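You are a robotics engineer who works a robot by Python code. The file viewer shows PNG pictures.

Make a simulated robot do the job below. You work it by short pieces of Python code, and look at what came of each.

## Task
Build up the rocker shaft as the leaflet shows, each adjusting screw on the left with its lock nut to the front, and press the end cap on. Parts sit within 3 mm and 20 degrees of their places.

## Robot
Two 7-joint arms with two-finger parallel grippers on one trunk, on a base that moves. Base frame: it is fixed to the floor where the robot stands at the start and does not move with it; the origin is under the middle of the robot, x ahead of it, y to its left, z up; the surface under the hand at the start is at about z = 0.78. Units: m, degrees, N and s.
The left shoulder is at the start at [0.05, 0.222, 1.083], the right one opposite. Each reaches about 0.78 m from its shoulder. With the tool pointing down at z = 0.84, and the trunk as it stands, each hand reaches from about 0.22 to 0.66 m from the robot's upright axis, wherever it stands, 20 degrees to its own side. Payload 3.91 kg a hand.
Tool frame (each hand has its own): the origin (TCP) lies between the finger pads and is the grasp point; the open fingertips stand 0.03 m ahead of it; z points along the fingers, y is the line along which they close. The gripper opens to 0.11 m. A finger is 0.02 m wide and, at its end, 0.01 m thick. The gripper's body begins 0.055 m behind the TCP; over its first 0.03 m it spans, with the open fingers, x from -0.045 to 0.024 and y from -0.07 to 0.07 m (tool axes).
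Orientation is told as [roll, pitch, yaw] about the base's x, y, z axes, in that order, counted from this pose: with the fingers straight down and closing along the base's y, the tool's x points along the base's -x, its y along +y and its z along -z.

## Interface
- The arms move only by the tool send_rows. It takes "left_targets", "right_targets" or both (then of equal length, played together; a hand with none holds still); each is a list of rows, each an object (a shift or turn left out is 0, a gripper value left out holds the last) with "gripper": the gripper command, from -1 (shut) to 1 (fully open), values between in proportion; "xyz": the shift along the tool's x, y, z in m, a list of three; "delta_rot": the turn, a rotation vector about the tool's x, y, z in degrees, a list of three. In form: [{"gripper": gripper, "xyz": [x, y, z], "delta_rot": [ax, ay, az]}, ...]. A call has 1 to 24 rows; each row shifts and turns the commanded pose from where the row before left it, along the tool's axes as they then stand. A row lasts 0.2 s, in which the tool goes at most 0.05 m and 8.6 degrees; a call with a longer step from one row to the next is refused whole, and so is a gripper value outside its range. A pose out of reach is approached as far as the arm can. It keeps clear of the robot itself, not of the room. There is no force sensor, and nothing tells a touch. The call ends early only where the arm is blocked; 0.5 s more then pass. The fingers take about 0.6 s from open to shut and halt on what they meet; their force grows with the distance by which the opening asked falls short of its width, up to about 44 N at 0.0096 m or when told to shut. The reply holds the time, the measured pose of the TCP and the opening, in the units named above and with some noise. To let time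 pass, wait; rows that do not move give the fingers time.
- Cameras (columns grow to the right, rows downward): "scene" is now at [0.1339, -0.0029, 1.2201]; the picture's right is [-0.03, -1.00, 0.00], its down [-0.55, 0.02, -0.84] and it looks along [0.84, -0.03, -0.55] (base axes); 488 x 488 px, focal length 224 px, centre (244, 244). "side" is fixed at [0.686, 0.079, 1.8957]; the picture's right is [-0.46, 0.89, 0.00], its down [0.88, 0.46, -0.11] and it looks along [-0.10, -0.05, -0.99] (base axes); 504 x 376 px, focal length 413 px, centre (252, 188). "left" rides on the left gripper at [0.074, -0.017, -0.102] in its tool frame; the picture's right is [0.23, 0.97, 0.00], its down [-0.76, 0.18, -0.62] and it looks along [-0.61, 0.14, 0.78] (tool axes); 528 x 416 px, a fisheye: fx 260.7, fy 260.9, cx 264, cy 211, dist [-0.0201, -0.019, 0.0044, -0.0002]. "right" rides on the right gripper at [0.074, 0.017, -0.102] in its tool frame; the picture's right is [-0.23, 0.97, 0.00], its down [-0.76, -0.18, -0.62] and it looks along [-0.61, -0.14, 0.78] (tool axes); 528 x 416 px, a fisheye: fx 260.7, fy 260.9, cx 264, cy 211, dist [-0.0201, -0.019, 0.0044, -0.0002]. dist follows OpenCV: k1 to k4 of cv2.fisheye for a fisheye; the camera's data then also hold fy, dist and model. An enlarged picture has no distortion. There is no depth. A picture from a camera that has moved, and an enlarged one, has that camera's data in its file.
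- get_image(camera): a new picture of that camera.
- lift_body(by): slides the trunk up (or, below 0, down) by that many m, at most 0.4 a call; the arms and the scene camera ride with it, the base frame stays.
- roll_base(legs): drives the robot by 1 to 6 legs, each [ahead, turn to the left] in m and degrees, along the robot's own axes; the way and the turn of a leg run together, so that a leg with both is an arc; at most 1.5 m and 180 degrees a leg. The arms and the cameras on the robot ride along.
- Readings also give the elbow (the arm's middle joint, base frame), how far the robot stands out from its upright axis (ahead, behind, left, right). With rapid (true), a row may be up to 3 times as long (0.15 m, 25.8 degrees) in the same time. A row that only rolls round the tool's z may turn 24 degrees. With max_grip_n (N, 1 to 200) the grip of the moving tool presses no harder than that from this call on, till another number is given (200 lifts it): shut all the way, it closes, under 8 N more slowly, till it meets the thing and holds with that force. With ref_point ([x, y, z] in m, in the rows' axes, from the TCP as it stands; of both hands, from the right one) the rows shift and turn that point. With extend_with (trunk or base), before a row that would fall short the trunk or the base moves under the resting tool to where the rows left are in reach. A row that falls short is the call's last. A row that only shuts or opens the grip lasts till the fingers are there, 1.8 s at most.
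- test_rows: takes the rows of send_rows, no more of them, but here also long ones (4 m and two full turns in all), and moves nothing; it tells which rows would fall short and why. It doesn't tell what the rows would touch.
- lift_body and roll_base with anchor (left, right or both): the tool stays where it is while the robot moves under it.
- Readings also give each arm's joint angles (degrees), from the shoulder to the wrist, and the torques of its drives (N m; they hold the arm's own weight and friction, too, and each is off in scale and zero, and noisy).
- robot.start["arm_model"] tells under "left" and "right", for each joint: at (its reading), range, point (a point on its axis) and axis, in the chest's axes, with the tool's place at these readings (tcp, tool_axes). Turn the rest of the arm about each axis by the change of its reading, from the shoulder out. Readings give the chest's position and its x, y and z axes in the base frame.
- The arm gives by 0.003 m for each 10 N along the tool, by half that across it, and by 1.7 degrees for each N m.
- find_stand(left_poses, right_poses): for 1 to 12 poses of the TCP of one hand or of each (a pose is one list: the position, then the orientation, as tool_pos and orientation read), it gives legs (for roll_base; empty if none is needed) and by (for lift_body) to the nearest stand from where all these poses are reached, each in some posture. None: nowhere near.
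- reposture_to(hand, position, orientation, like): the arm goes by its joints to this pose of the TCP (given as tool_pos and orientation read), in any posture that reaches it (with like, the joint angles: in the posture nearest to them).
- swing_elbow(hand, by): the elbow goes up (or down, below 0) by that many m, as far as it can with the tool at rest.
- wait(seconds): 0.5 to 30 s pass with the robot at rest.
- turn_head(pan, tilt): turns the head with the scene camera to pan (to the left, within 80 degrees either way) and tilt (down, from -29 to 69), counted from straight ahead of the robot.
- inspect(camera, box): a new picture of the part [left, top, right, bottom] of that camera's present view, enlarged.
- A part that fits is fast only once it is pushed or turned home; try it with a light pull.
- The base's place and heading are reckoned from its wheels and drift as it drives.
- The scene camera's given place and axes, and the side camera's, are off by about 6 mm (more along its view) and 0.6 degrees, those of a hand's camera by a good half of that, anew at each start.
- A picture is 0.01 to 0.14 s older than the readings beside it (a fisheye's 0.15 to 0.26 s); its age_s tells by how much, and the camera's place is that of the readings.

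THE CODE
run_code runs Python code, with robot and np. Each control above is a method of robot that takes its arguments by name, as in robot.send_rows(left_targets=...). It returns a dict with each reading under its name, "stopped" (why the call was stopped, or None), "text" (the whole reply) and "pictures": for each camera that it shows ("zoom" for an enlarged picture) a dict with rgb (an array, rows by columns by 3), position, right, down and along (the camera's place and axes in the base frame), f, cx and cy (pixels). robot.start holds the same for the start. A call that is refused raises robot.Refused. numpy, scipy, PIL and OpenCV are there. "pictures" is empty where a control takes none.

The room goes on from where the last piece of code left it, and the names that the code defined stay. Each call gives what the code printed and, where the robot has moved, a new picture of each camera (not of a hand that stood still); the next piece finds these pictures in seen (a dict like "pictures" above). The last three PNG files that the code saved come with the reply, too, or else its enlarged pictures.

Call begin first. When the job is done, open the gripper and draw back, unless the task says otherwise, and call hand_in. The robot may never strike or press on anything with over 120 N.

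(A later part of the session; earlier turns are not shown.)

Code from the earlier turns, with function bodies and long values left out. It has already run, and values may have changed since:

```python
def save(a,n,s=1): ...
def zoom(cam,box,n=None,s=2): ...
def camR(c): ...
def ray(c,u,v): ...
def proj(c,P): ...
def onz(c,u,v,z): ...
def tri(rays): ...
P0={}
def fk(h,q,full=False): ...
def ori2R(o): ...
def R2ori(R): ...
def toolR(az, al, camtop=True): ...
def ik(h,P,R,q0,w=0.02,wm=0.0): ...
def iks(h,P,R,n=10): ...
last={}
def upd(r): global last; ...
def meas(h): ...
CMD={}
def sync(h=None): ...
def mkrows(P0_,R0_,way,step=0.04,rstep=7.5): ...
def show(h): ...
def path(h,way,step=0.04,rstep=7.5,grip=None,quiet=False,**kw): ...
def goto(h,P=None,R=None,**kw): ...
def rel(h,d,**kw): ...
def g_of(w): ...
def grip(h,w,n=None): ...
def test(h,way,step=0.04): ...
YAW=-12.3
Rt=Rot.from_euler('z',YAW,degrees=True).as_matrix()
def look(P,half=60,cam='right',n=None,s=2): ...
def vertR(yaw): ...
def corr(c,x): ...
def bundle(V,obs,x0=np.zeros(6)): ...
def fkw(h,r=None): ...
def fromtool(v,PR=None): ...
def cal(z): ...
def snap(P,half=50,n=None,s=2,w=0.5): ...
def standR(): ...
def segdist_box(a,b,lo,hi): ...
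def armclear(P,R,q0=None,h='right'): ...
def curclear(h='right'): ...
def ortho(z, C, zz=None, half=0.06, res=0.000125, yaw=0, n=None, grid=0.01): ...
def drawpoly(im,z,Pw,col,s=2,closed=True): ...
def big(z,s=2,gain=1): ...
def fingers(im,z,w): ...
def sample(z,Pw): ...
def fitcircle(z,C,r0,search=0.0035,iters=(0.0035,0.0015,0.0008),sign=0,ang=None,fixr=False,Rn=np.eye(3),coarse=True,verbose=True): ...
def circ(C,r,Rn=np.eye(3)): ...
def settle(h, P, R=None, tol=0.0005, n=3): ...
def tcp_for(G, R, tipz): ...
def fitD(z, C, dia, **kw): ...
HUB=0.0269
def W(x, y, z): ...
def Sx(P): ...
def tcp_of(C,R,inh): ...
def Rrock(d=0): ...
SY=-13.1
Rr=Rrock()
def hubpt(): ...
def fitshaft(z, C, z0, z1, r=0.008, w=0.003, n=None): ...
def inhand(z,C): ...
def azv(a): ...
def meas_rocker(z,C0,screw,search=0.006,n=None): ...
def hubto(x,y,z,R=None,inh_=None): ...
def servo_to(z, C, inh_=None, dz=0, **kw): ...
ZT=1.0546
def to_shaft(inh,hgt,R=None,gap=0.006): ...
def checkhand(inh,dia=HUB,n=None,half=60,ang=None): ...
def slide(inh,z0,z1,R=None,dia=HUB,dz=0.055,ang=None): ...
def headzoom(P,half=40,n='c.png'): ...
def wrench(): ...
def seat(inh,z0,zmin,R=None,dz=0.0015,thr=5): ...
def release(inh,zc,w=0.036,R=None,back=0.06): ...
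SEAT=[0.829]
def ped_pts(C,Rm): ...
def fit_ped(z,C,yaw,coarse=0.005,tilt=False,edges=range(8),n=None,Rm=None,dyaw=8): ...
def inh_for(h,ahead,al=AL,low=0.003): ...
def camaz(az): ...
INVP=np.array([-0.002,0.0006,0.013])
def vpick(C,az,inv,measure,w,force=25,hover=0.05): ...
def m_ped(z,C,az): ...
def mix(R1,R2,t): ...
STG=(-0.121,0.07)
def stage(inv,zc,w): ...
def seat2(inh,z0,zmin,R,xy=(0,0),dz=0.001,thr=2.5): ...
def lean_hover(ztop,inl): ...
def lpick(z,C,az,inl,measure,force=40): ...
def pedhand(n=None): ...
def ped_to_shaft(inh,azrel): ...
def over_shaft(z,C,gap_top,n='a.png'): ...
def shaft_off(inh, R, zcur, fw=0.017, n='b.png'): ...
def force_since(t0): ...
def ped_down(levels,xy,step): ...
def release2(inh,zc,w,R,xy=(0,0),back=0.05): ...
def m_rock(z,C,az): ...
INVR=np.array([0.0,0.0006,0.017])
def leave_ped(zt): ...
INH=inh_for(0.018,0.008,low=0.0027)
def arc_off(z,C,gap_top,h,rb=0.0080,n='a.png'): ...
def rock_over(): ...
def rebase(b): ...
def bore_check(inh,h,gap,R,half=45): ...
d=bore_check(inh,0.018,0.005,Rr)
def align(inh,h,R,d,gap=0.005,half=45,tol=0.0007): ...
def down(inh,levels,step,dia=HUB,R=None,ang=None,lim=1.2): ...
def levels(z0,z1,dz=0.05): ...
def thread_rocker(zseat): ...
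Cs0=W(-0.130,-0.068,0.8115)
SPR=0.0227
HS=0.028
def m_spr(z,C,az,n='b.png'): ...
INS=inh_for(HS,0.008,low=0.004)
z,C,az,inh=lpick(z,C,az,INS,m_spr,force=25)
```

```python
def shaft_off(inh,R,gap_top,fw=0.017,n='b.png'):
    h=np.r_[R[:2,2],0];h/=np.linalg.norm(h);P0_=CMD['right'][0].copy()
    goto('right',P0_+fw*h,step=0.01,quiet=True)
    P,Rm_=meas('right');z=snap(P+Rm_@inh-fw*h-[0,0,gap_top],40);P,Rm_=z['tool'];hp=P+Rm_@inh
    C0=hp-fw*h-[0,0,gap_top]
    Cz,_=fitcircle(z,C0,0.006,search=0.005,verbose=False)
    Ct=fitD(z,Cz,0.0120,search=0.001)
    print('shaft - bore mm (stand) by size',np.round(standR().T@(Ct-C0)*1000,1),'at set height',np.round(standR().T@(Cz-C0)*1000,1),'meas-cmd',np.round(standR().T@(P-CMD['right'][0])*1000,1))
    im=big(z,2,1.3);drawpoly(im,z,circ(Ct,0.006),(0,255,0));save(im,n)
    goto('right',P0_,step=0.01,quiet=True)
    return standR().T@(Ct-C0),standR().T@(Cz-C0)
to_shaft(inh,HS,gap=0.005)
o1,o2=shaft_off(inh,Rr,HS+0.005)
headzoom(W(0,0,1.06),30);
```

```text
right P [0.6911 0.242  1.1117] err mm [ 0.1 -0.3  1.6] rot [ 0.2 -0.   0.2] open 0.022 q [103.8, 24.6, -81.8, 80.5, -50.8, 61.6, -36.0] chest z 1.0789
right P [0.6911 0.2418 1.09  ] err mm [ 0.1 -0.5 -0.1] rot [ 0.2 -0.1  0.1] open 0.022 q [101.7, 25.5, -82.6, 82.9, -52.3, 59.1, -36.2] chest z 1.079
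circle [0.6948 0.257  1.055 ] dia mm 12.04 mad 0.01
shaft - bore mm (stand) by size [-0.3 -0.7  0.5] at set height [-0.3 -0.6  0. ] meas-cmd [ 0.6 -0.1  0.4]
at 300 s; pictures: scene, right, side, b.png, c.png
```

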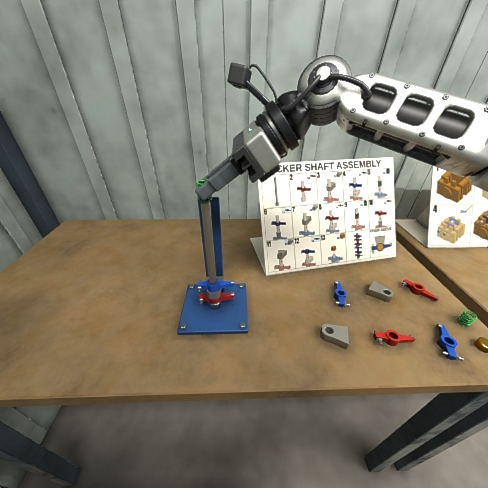

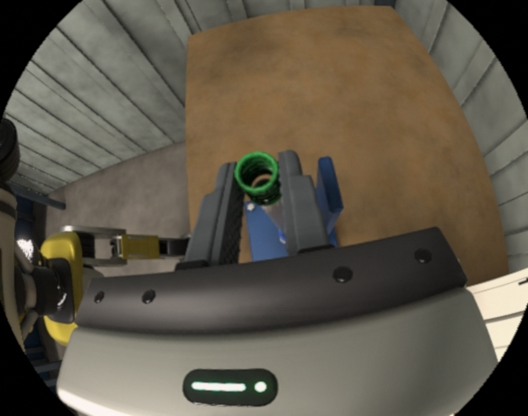

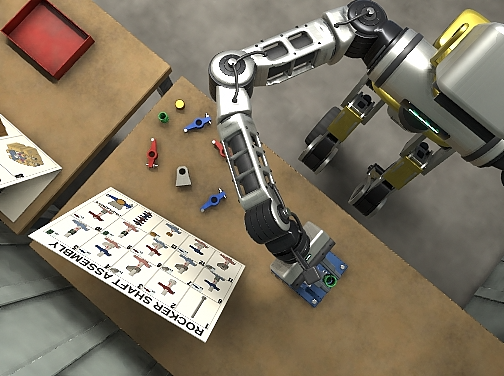

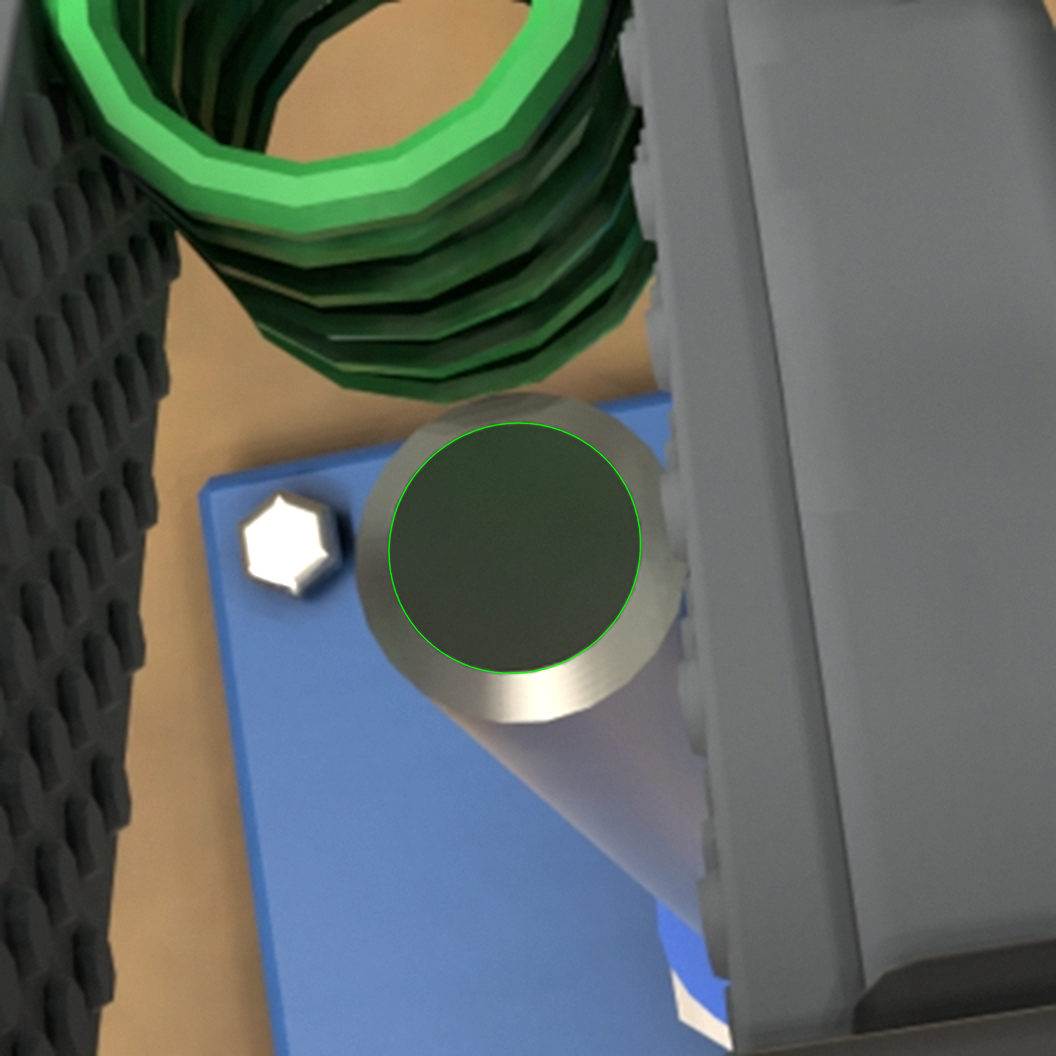

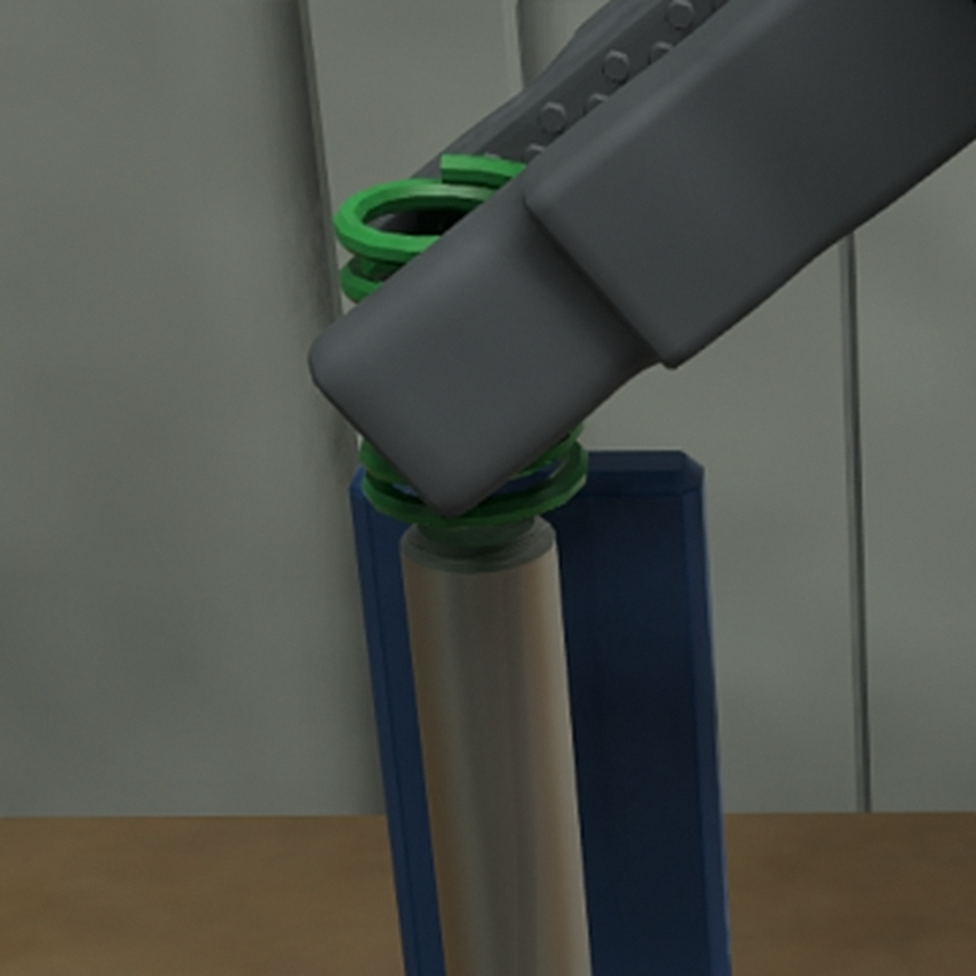

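```python
def thread_spring(zseat):
    if not down(inh,(ZT+HS,ZT+HS-0.004,ZT+HS-0.011,ZT+0.005,ZT-0.008),0.003,dia=SPR,lim=1.6): return None
    if not down(inh,levels(ZT-0.008,zseat+0.005),0.008,dia=SPR,lim=1.6): return None
    return seat2(inh,zseat+0.005,zseat-0.006,Rr,thr=3.5)
zs_=thread_spring(SEAT[-1]+HS)
headzoom(W(0,0,0.88),35);
```

```text
z 1.0826 shift [-0.1 -0.2 -0.1] dia 22.5 dF [ 0.2  1.  -0.7] meas-cmd [ 1.  -1.9 -0.3]
z 1.0786 shift [-0.1  0.2 -0.1] dia 23.0 dF [ 0.6  0.6 -0.3] meas-cmd [ 0.8 -0.1  0.7]
z 1.0716 shift [-0.  -0.2 -0.1] dia 22.4 dF [-0.5 -1.4  0.3] meas-cmd [ 1.  -1.4 -1.6]
z 1.0596 shift [-0.1 -0.3 -0.1] dia 22.4 dF [ 1.2  1.3 -0.5] meas-cmd [ 1.8 -0.6  0.1]
z 1.0466 shift [-0.1  0.3 -0.1] dia 23.1 dF [-0.9 -1.   0.3] meas-cmd [ 1.2 -0.8  0.7]
z 0.9981 shift [-0.1  0.5 -0.2] dia 22.8 dF [-0.9  1.  -0.3] meas-cmd [ 2.2 -0.8 -0.5]
z 0.9495 shift [-0.1  0.5 -0.2] dia 22.8 dF [ 4.2  2.5 -1.3] meas-cmd [ 1.5 -0.5 -2. ]
z 0.9010 shift [-0.1  0.7 -0.1] dia 22.5 dF [-3.4 -3.2  1.9] meas-cmd [ 0.9  0.3 -0.9]
seat [(0.9, -0.7), (0.899, -0.1), (0.898, -0.4), (0.897, -1.7), (0.896, 1.9), (0.895, 4.3)]
at 319 s; pictures: scene, right, side, b.png, c.png
```

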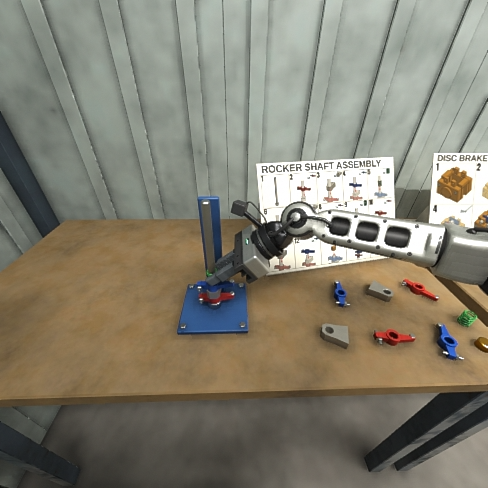

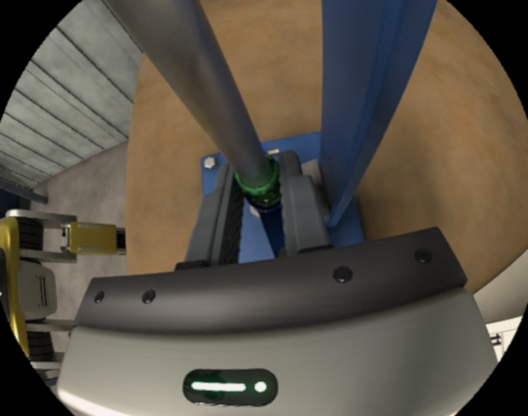

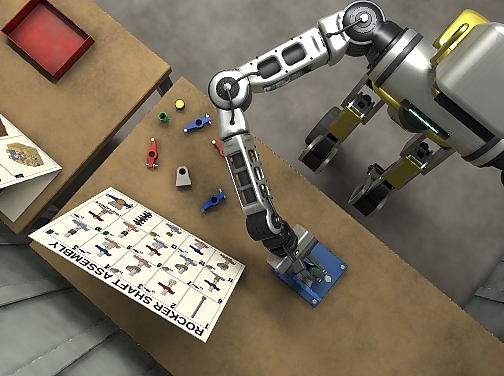

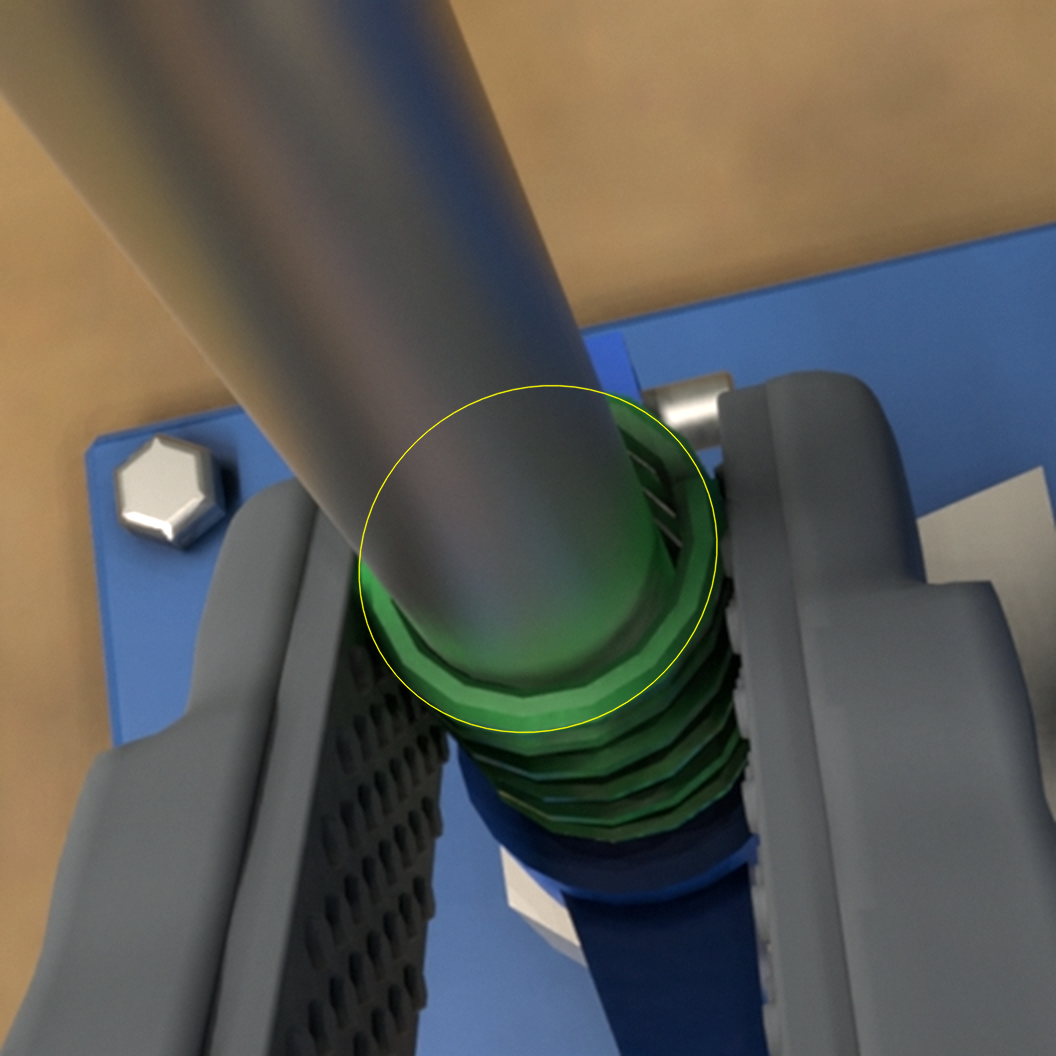

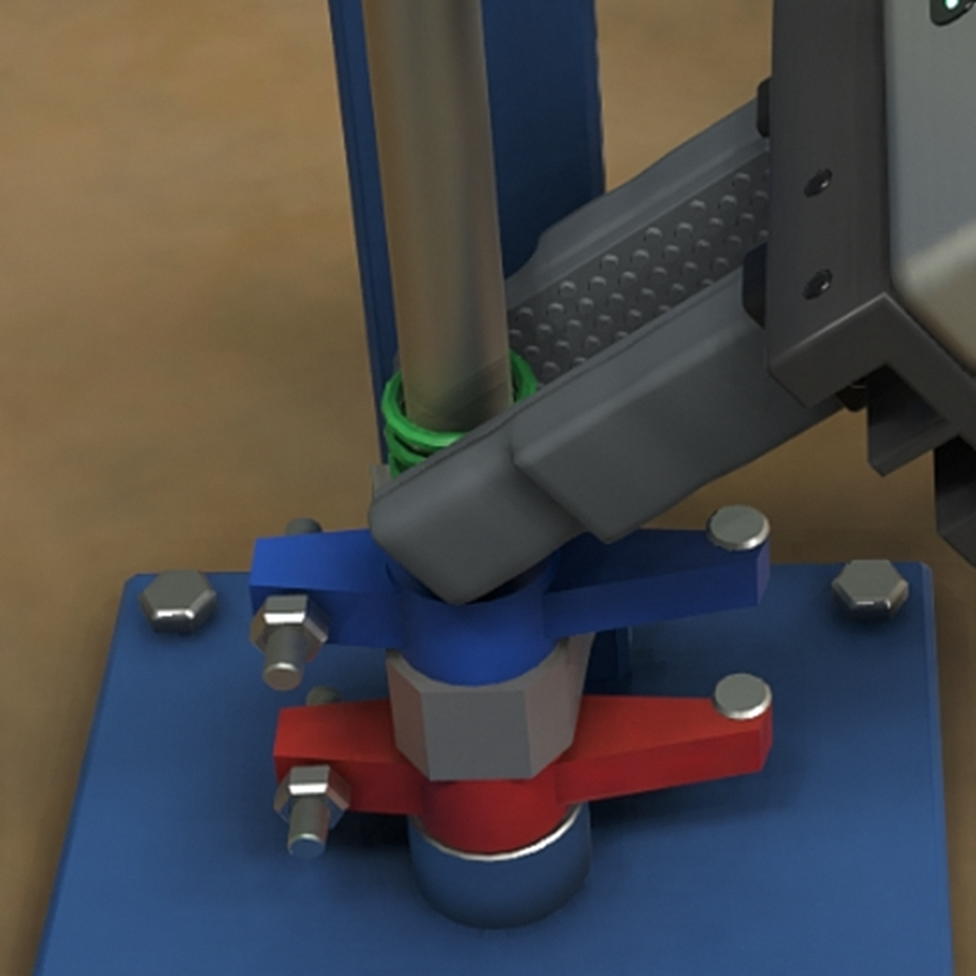

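```python
release2(inh,0.897,0.036,Rr,back=0.06);SEAT.append(0.8985)
def from_side(k,zz):
    p=Rt.T@P0[k]-np.array([0.6201,0.3977,0])+np.array([0.001,0.004,0]);return W(p[0],p[1],zz)
def rock_az(k):
    d=P0[k+'p']-P0[k];return np.degrees(np.arctan2(d[1],d[0]))-7.9+180-YAW+SY
for k in ('blue1','ped1','sprB','blue2','blue3','red2','red3','ped2','ped3','sprA','cap'): print(k,Sx(from_side(k,0.8)))
for k in ('blue1','blue2','blue3','red2','red3'): print(k,rock_az(k)-SY)
def hover_to(C,az,inv,w,zt=0.93):
    c=Sx(C);a=az-SY
    way=[hubto(-0.02,-0.13,zt),hubto(-0.03,-0.20,max(0.91,zt-0.05),toolR(SY+90,20)),hubto((c[0]-0.03)/2,(c[1]-0.2)/2,0.90,camaz(SY+(90+a)/2),inv),hubto(c[0],c[1],C[2]+0.07,camaz(az),inv)]
    test('right',way+[hubto(c[0],c[1],C[2],camaz(az),inv)])
    path('right',way[:1],step=0.03,quiet=True)
    path('right',way[1:],step=0.035,grip=g_of(w))
C0=from_side('blue2',0.7995);az=rock_az('blue2')
hover_to(C0,az,INVR,0.055)
z=snap(C0,75);C,az=meas_rocker(z,C0,az,search=0.009,n='a.png')
```

```text
opening 0.0361
right P [0.6775 0.1811 0.9275] err mm [ 0.1 -2.7 -2. ] rot [ 0.1 -0.1  0. ] open 0.0361 q [83.5, 37.1, -86.9, 91.3, -57.5, 50.0, -50.9] chest z 1.0774
blue1 [ 0.0226 -0.1459  0.8   ]
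ped1 [-0.1051 -0.1464  0.8   ]
sprB [-0.1301 -0.066   0.8   ]
blue2 [ 0.0274 -0.3076  0.8   ]
blue3 [-0.1048 -0.4752  0.8   ]
red2 [ 0.0409 -0.5159  0.8   ]
red3 [-0.0916 -0.3708  0.8   ]
ped2 [-0.0766 -0.2416  0.8   ]
ped3 [ 0.0235 -0.4227  0.8   ]
sprA [-0.0572 -0.564   0.8   ]
cap [-0.1119 -0.5509  0.8   ]
blue1 140.05966277095422
blue2 163.32432936634348
blue3 150.87517616278268
red2 31.108442376449965
red3 82.2500402414902
every row is in reach
right P [ 0.6518 -0.0479  0.8854] err mm [ 0.3  0.7 -1.1] rot [ 0.2 -0.   0.3] open 0.0549 q [95.6, 43.7, -99.6, 84.2, -85.2, 84.7, -124.2] chest z 1.0807
circle [ 0.6546 -0.049   0.7995] dia mm 27.13 mad 0.04
hub [ 0.0299 -0.3076  0.8011] screw dir (stand) 163.8 pad dist 40.3 dia 9.5 in hand mm [-2.7  0.6 84.3]
at 327 s; pictures: scene, right, side, a.png
```

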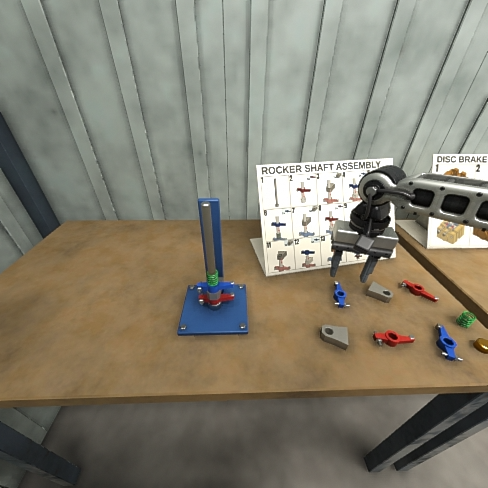

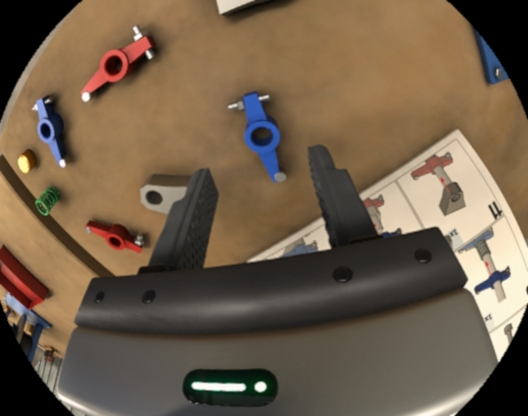

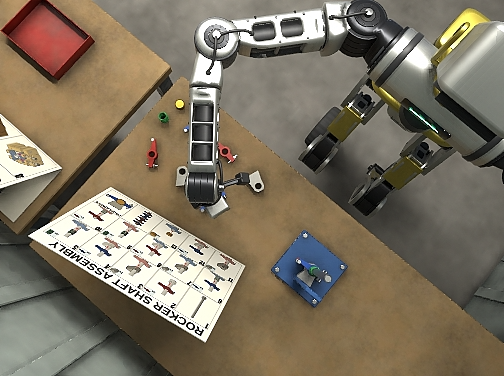

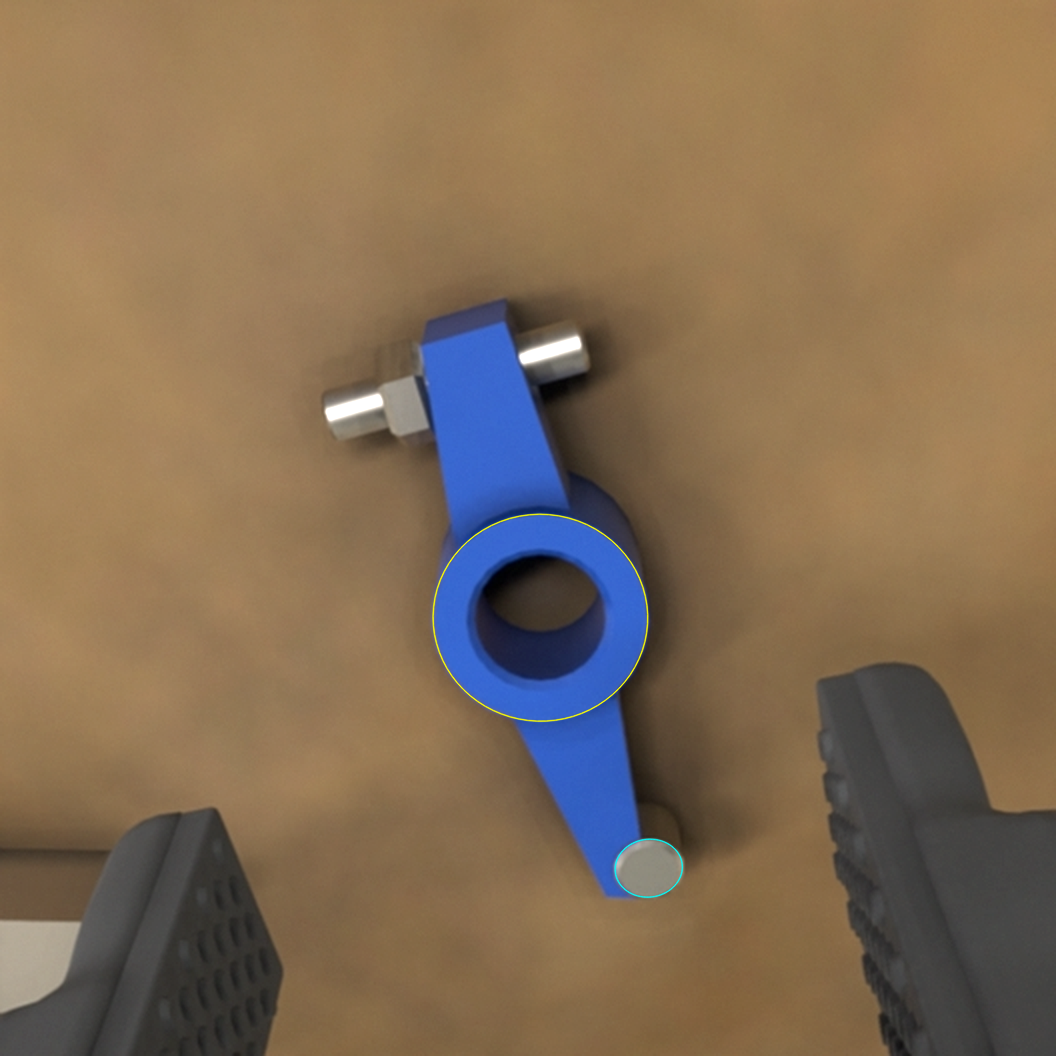

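```python
def rocker_to_over(C,az):
    global inh
    inv,az,zc=vpick(C,az,INVR,m_rock,0.046)
    stage(inv,zc,0.046)
    lean_hover(0.7995,INH)
    z=snap(W(STG[0],STG[1]-0.005,0.80),80);C,az=meas_rocker(z,W(*STG,0.7995),SY+90,n='b.png')
    z,C,az,inh=lpick(z,C,az,INH,m_rock)
    if np.linalg.norm(inh-INH)>0.003: raise RuntimeError('odd grasp')
    d=rock_over()
    headzoom(W(0,0,1.06),30)
    return d
d=rocker_to_over(C,az)
```

```text
right P [ 0.6549 -0.0503  0.8666] err mm [ 1.  -1.2 -1.5] rot [-0.1 -0.3  0.2] open 0.0459 q [93.6, 43.3, -100.1, 83.3, -86.7, 82.4, -125.0] chest z 1.0807
circle [ 0.6546 -0.048   0.8011] dia mm 26.89 mad 0.03
hub [ 0.0302 -0.3069  0.801 ] screw dir (stand) 163.6 pad dist 41.0 dia 8.4 in hand mm [ 1.6  1.7 65.8]
circle [ 0.6556 -0.0481  0.801 ] dia mm 26.79 mad 0.03
hub [ 0.0314 -0.3069  0.8004] screw dir (stand) 163.6 pad dist 41.0 dia 8.5 in hand mm [ 0.8  0.4 39.4]
right P [ 0.6547 -0.0497  0.8189] err mm [ 2.1 -2.4 -0. ] rot [-0.  -0.2 -0.2] open 0.0459 q [89.0, 42.3, -102.6, 81.7, -88.9, 76.6, -124.6] chest z 1.0834
opening 0.0265
circle [ 0.655  -0.049   0.8004] dia mm 26.94 mad 0.05
hub [ 0.0307 -0.3077  0.8006] screw dir (stand) 162.9 pad dist 40.6 dia 8.6 in hand mm [ 0.1  0.5 18.5]
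circle [ 0.6525 -0.0484  0.8308] dia mm 26.82 mad 0.04
hub [ 0.0284 -0.3079  0.8304] screw dir (stand) 162.8 pad dist 40.5 dia 8.3 in hand mm [ 0.1  0.5 18.8]
slip mm [-0.1 -0.1  0.3] picked at z 0.8004213565830994
right P [0.5938 0.3535 0.826 ] err mm [1.5 0.1 0.8] rot [ 0.   0.1 -0.1] open 0.0264 q [89.1, -10.4, -102.1, 79.6, -88.5, 78.1, -0.5] chest z 1.0831
seat [(0.8024, -0.3), (0.8014, 0.1), (0.8004, 2.7)]
opening 0.0463
right P [0.5901 0.3366 0.8403] err mm [ 1.4 -1.6 -0.2] rot [-0.2 -0.1 -0. ] open 0.0463 q [70.6, 22.4, -93.1, 106.1, -102.8, 33.7, -9.7] chest z 1.0831
circle [0.5933 0.3523 0.7995] dia mm 26.98 mad 0.04
hub [-0.1202  0.0689  0.8   ] screw dir (stand) 90.6 pad dist 41.2 dia 8.4 in hand mm [-22.   -0.4  37.2]
circle [0.594  0.3518 0.8   ] dia mm 26.78 mad 0.03
hub [-0.1196  0.069   0.7994] screw dir (stand) 90.6 pad dist 41.2 dia 8.4 in hand mm [-2.6 -0.2 21.9]
opening 0.0262
circle [0.5914 0.3526 0.7994] dia mm 27.10 mad 0.05
hub [-0.1221  0.0686  0.8004] screw dir (stand) 90.6 pad dist 41.3 dia 8.5 in hand mm [ 0.5  0.6 18.2]
circle [0.5906 0.3529 0.8404] dia mm 26.99 mad 0.04
hub [-0.123   0.0689  0.8408] screw dir (stand) 90.7 pad dist 41.4 dia 8.5 in hand mm [ 0.4  0.6 18.4]
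slip mm [-0.1 -0.   0.2]
right P [0.6903 0.2431 1.1069] err mm [-0.6 -0.4 -1.7] rot [-0.3 -0.3 -0.2] open 0.0262 q [93.6, 22.8, -68.4, 82.2, -64.5, 67.7, -30.3] chest z 1.0858
right P [0.6905 0.2426 1.0869] err mm [-0.4 -0.9 -1.7] rot [-0.3 -0.3 -0.2] open 0.0262 q [91.4, 23.5, -69.2, 83.7, -65.6, 65.9, -31.0] chest z 1.0858
circle [0.6946 0.2566 1.0759] dia mm 26.89 mad 0.04
shift in hand [-0.  -0.1  0.1]
shaft - bore mm [-0.6  0.1]
at 356 s; pictures: scene, right, side, b.png, a.png, c.png
```

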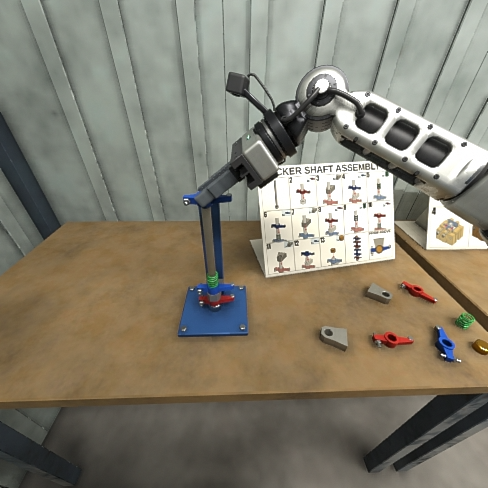

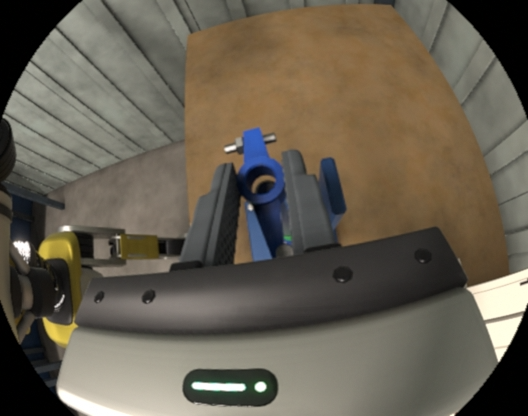

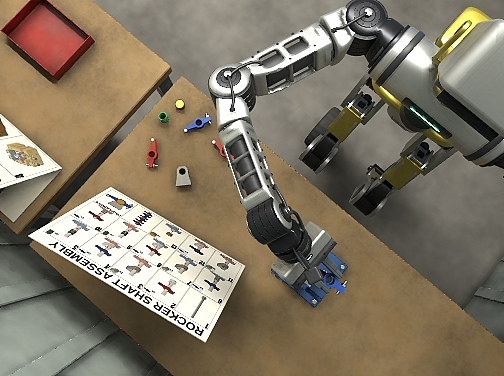

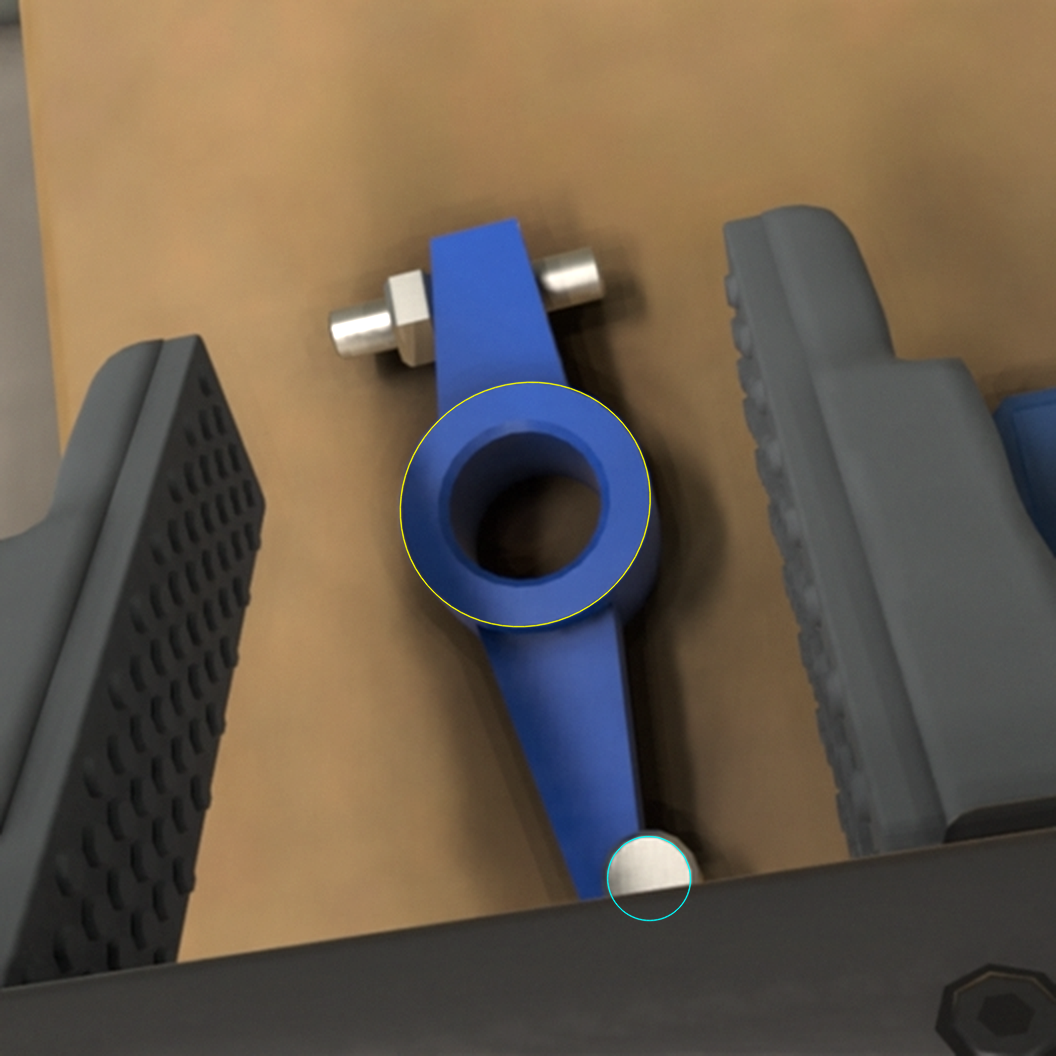

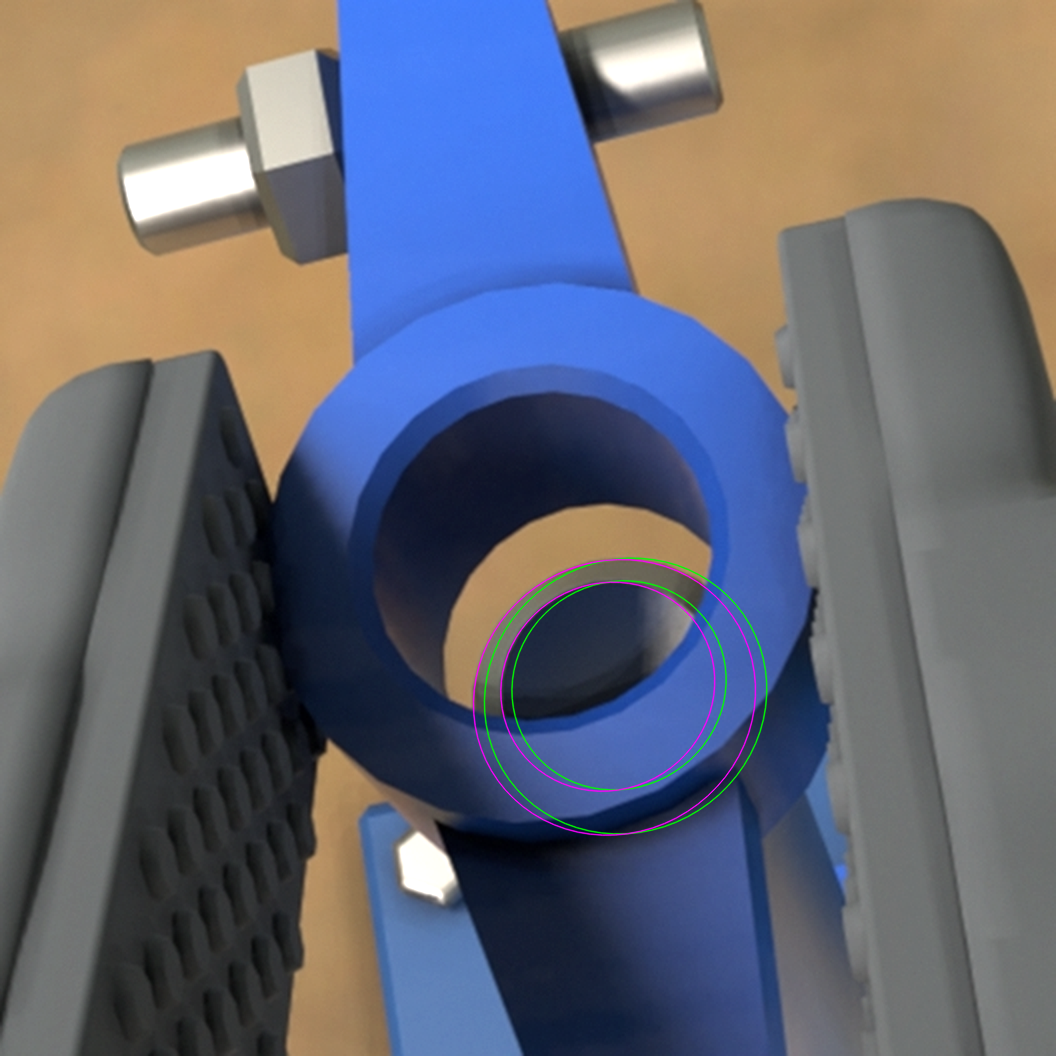

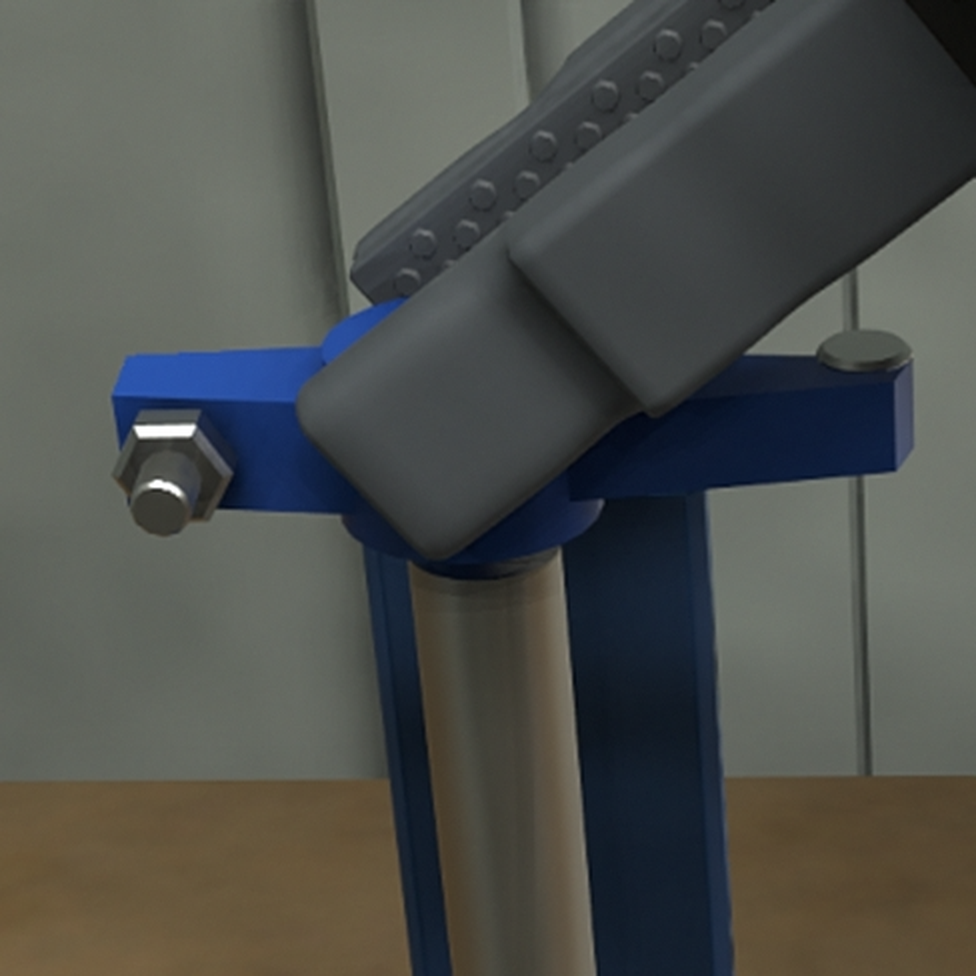

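```python
rebase(-standR()@np.array([-0.0004,-0.0003,0]))
zs_=thread_rocker(SEAT[-1]+0.018)
print(last['right_elbow'])
headzoom(W(0,0,0.89),35);
```

```text
z 1.0726 shift [ 0. -0.  0.] dia 26.9 dF [ 0.3 -0.2  0.6] meas-cmd [ 0.6  0.3 -1.4]
z 1.0686 shift [ 0. -0.  0.] dia 26.9 dF [-0.4 -3.9 -1.4] meas-cmd [ 0.2 -0.2 -0.7]
z 1.0626 shift [ 0. -0.  0.] dia 26.9 dF [ 0.5  3.8 -0.1] meas-cmd [ 0.9 -0.4 -2.2]
z 1.0496 shift [ 0. -0.  0.] dia 26.9 dF [-0.6 -1.2  0.7] meas-cmd [ 1.3 -0.9 -0.2]
z 1.0069 shift [-0. -0. -0.] dia 26.8 dF [ 1.2  0.6 -0.6] meas-cmd [ 0.6 -2.  -3. ]
z 0.9642 shift [-0.  0. -0.] dia 26.8 dF [ 0.5  0.7 -0.1] meas-cmd [ 1.1 -1.2 -0.2]
z 0.9215 shift [-0. -0. -0.] dia 26.8 dF [-0.9 -1.   0.6] meas-cmd [ 1.3 -0.8 -0.2]
seat [(0.9205, -0.5), (0.9195, -1.6), (0.9185, -0.5), (0.9175, 2.1), (0.9165, 3.5), (0.9155, 4.9)]
[0.4413, -0.0943, 1.0189]
at 373 s; pictures: scene, right, side, b.png, c.png
```

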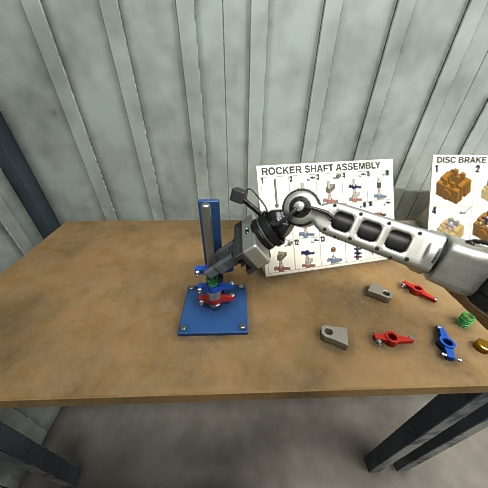

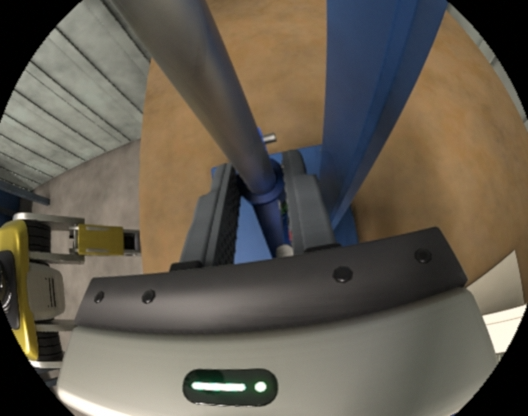

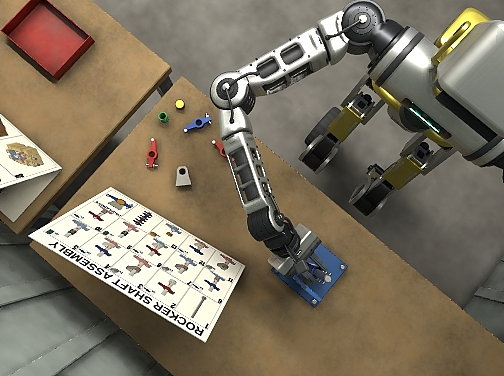

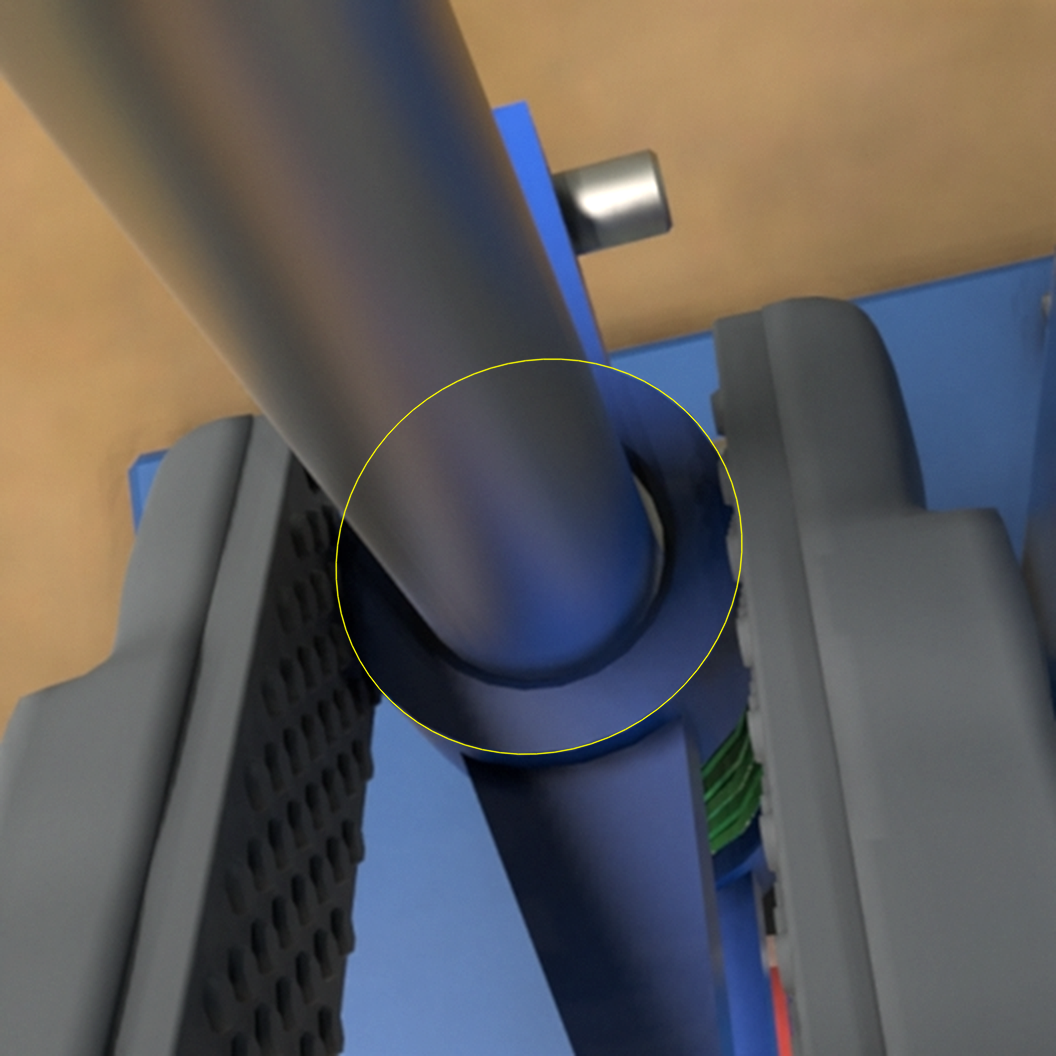

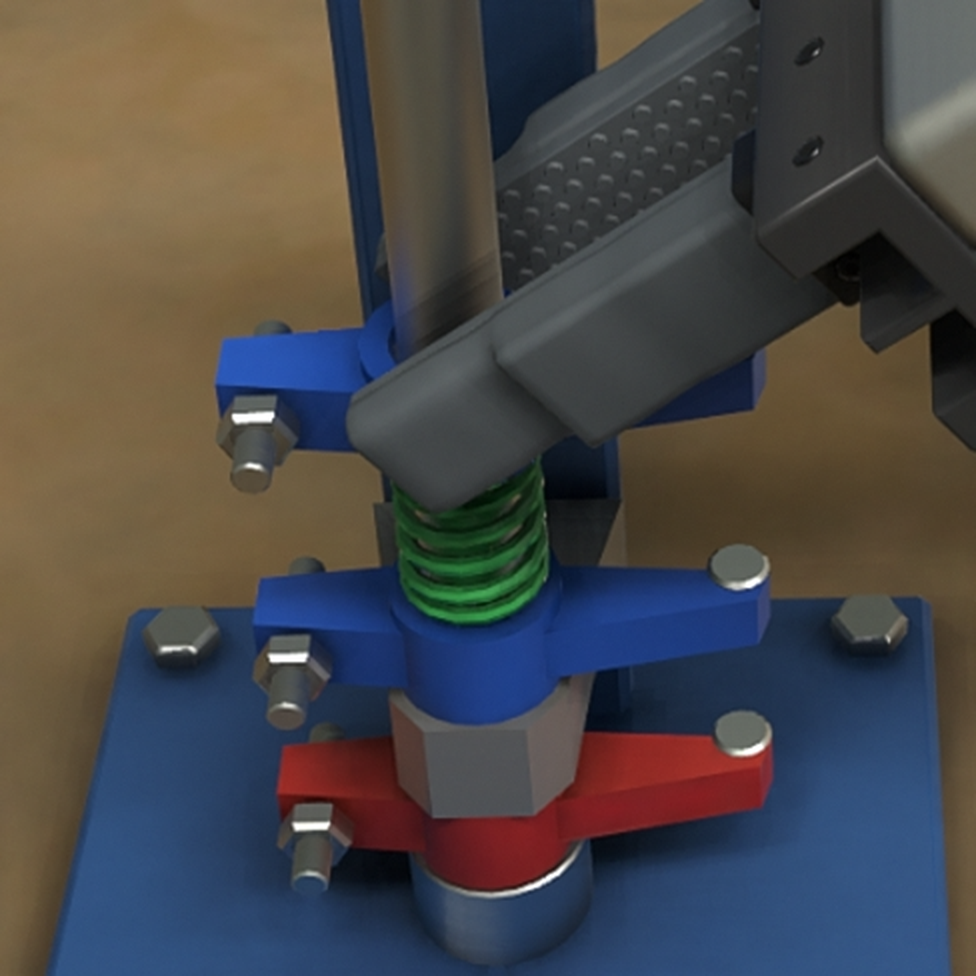

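```python
release2(inh,0.918,0.036,Rr,back=0.06);SEAT.append(0.9165)
z=snap(W(0,0,0.9165),70);C,a=meas_rocker(z,W(0,0,0.9165),SY+90,n='c.png')
path('right',[hubto(-0.02,-0.13,0.96)],step=0.03)
r=upd(robot.swing_elbow(hand='right',by=0.07));show('right');print(last['right_elbow'])
def ped_az(k):
    d=P0[k+'f']-P0[k];return np.degrees(np.arctan2(d[1],d[0]))-YAW+SY
for k in ('ped2','ped3'):
    print(k,ped_az(k)-SY)
    for q7 in (150,-150):
        R_=camaz(ped_az(k));armclear(tcp_of(from_side(k,0.8035),R_,INVP),R_,q0=[105,35,-115,100,-80,70,q7])
```

```text
opening 0.0361
right P [0.6761 0.1839 0.959 ] err mm [-1.2 -1.2  0. ] rot [-0.2 -0.3  0.2] open 0.0361 q [76.6, 35.5, -72.5, 92.0, -67.5, 58.9, -43.7] chest z 1.0821
circle [0.6944 0.2567 0.9165] dia mm 27.13 mad 0.06
hub [ 0.     -0.0021  0.9179] screw dir (stand) 90.7 pad dist 41.5 dia 8.4 in hand mm [13.6  1.7 83.2]
right P [0.6431 0.1205 0.9701] err mm [ 1.4 -0.1 -0.9] rot [-0.2 -0.2  0.2] open 0.0361 q [75.4, 47.8, -69.6, 98.5, -61.9, 62.9, -48.4] chest z 1.0839
right P [0.6434 0.1204 0.9704] err mm [ 1.7 -0.2 -0.6] rot [-0.2 -0.1  0.3] open 0.0361 q [96.4, 49.2, -97.7, 98.3, -44.3, 51.6, -58.5] chest z 1.0836
[0.361, -0.1757, 1.1051]
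ped2 -110.34776216499549
q [ 120.   30. -145.  110.  -73.   47.  170.] e 2.39 elbow [ 0.4079 -0.1084  1.1997] forearm axis to stand 0.233
q [ 118.   31. -142.  117.  -90.   49. -170.] e 27.78 elbow [ 0.4064 -0.1154  1.1901] forearm axis to stand 0.23
ped3 46.30270469407887
q [  93.   53. -109.   77.  -84.   74.  -24.] e 0.0 elbow [ 0.3468 -0.183   1.086 ] forearm axis to stand 0.399
q [  96.   52. -115.   77.  -81.   71.  -24.] e 0.0 elbow [ 0.3499 -0.1811  1.0966] forearm axis to stand 0.399
at 379 s; pictures: scene, right, side, c.png
```

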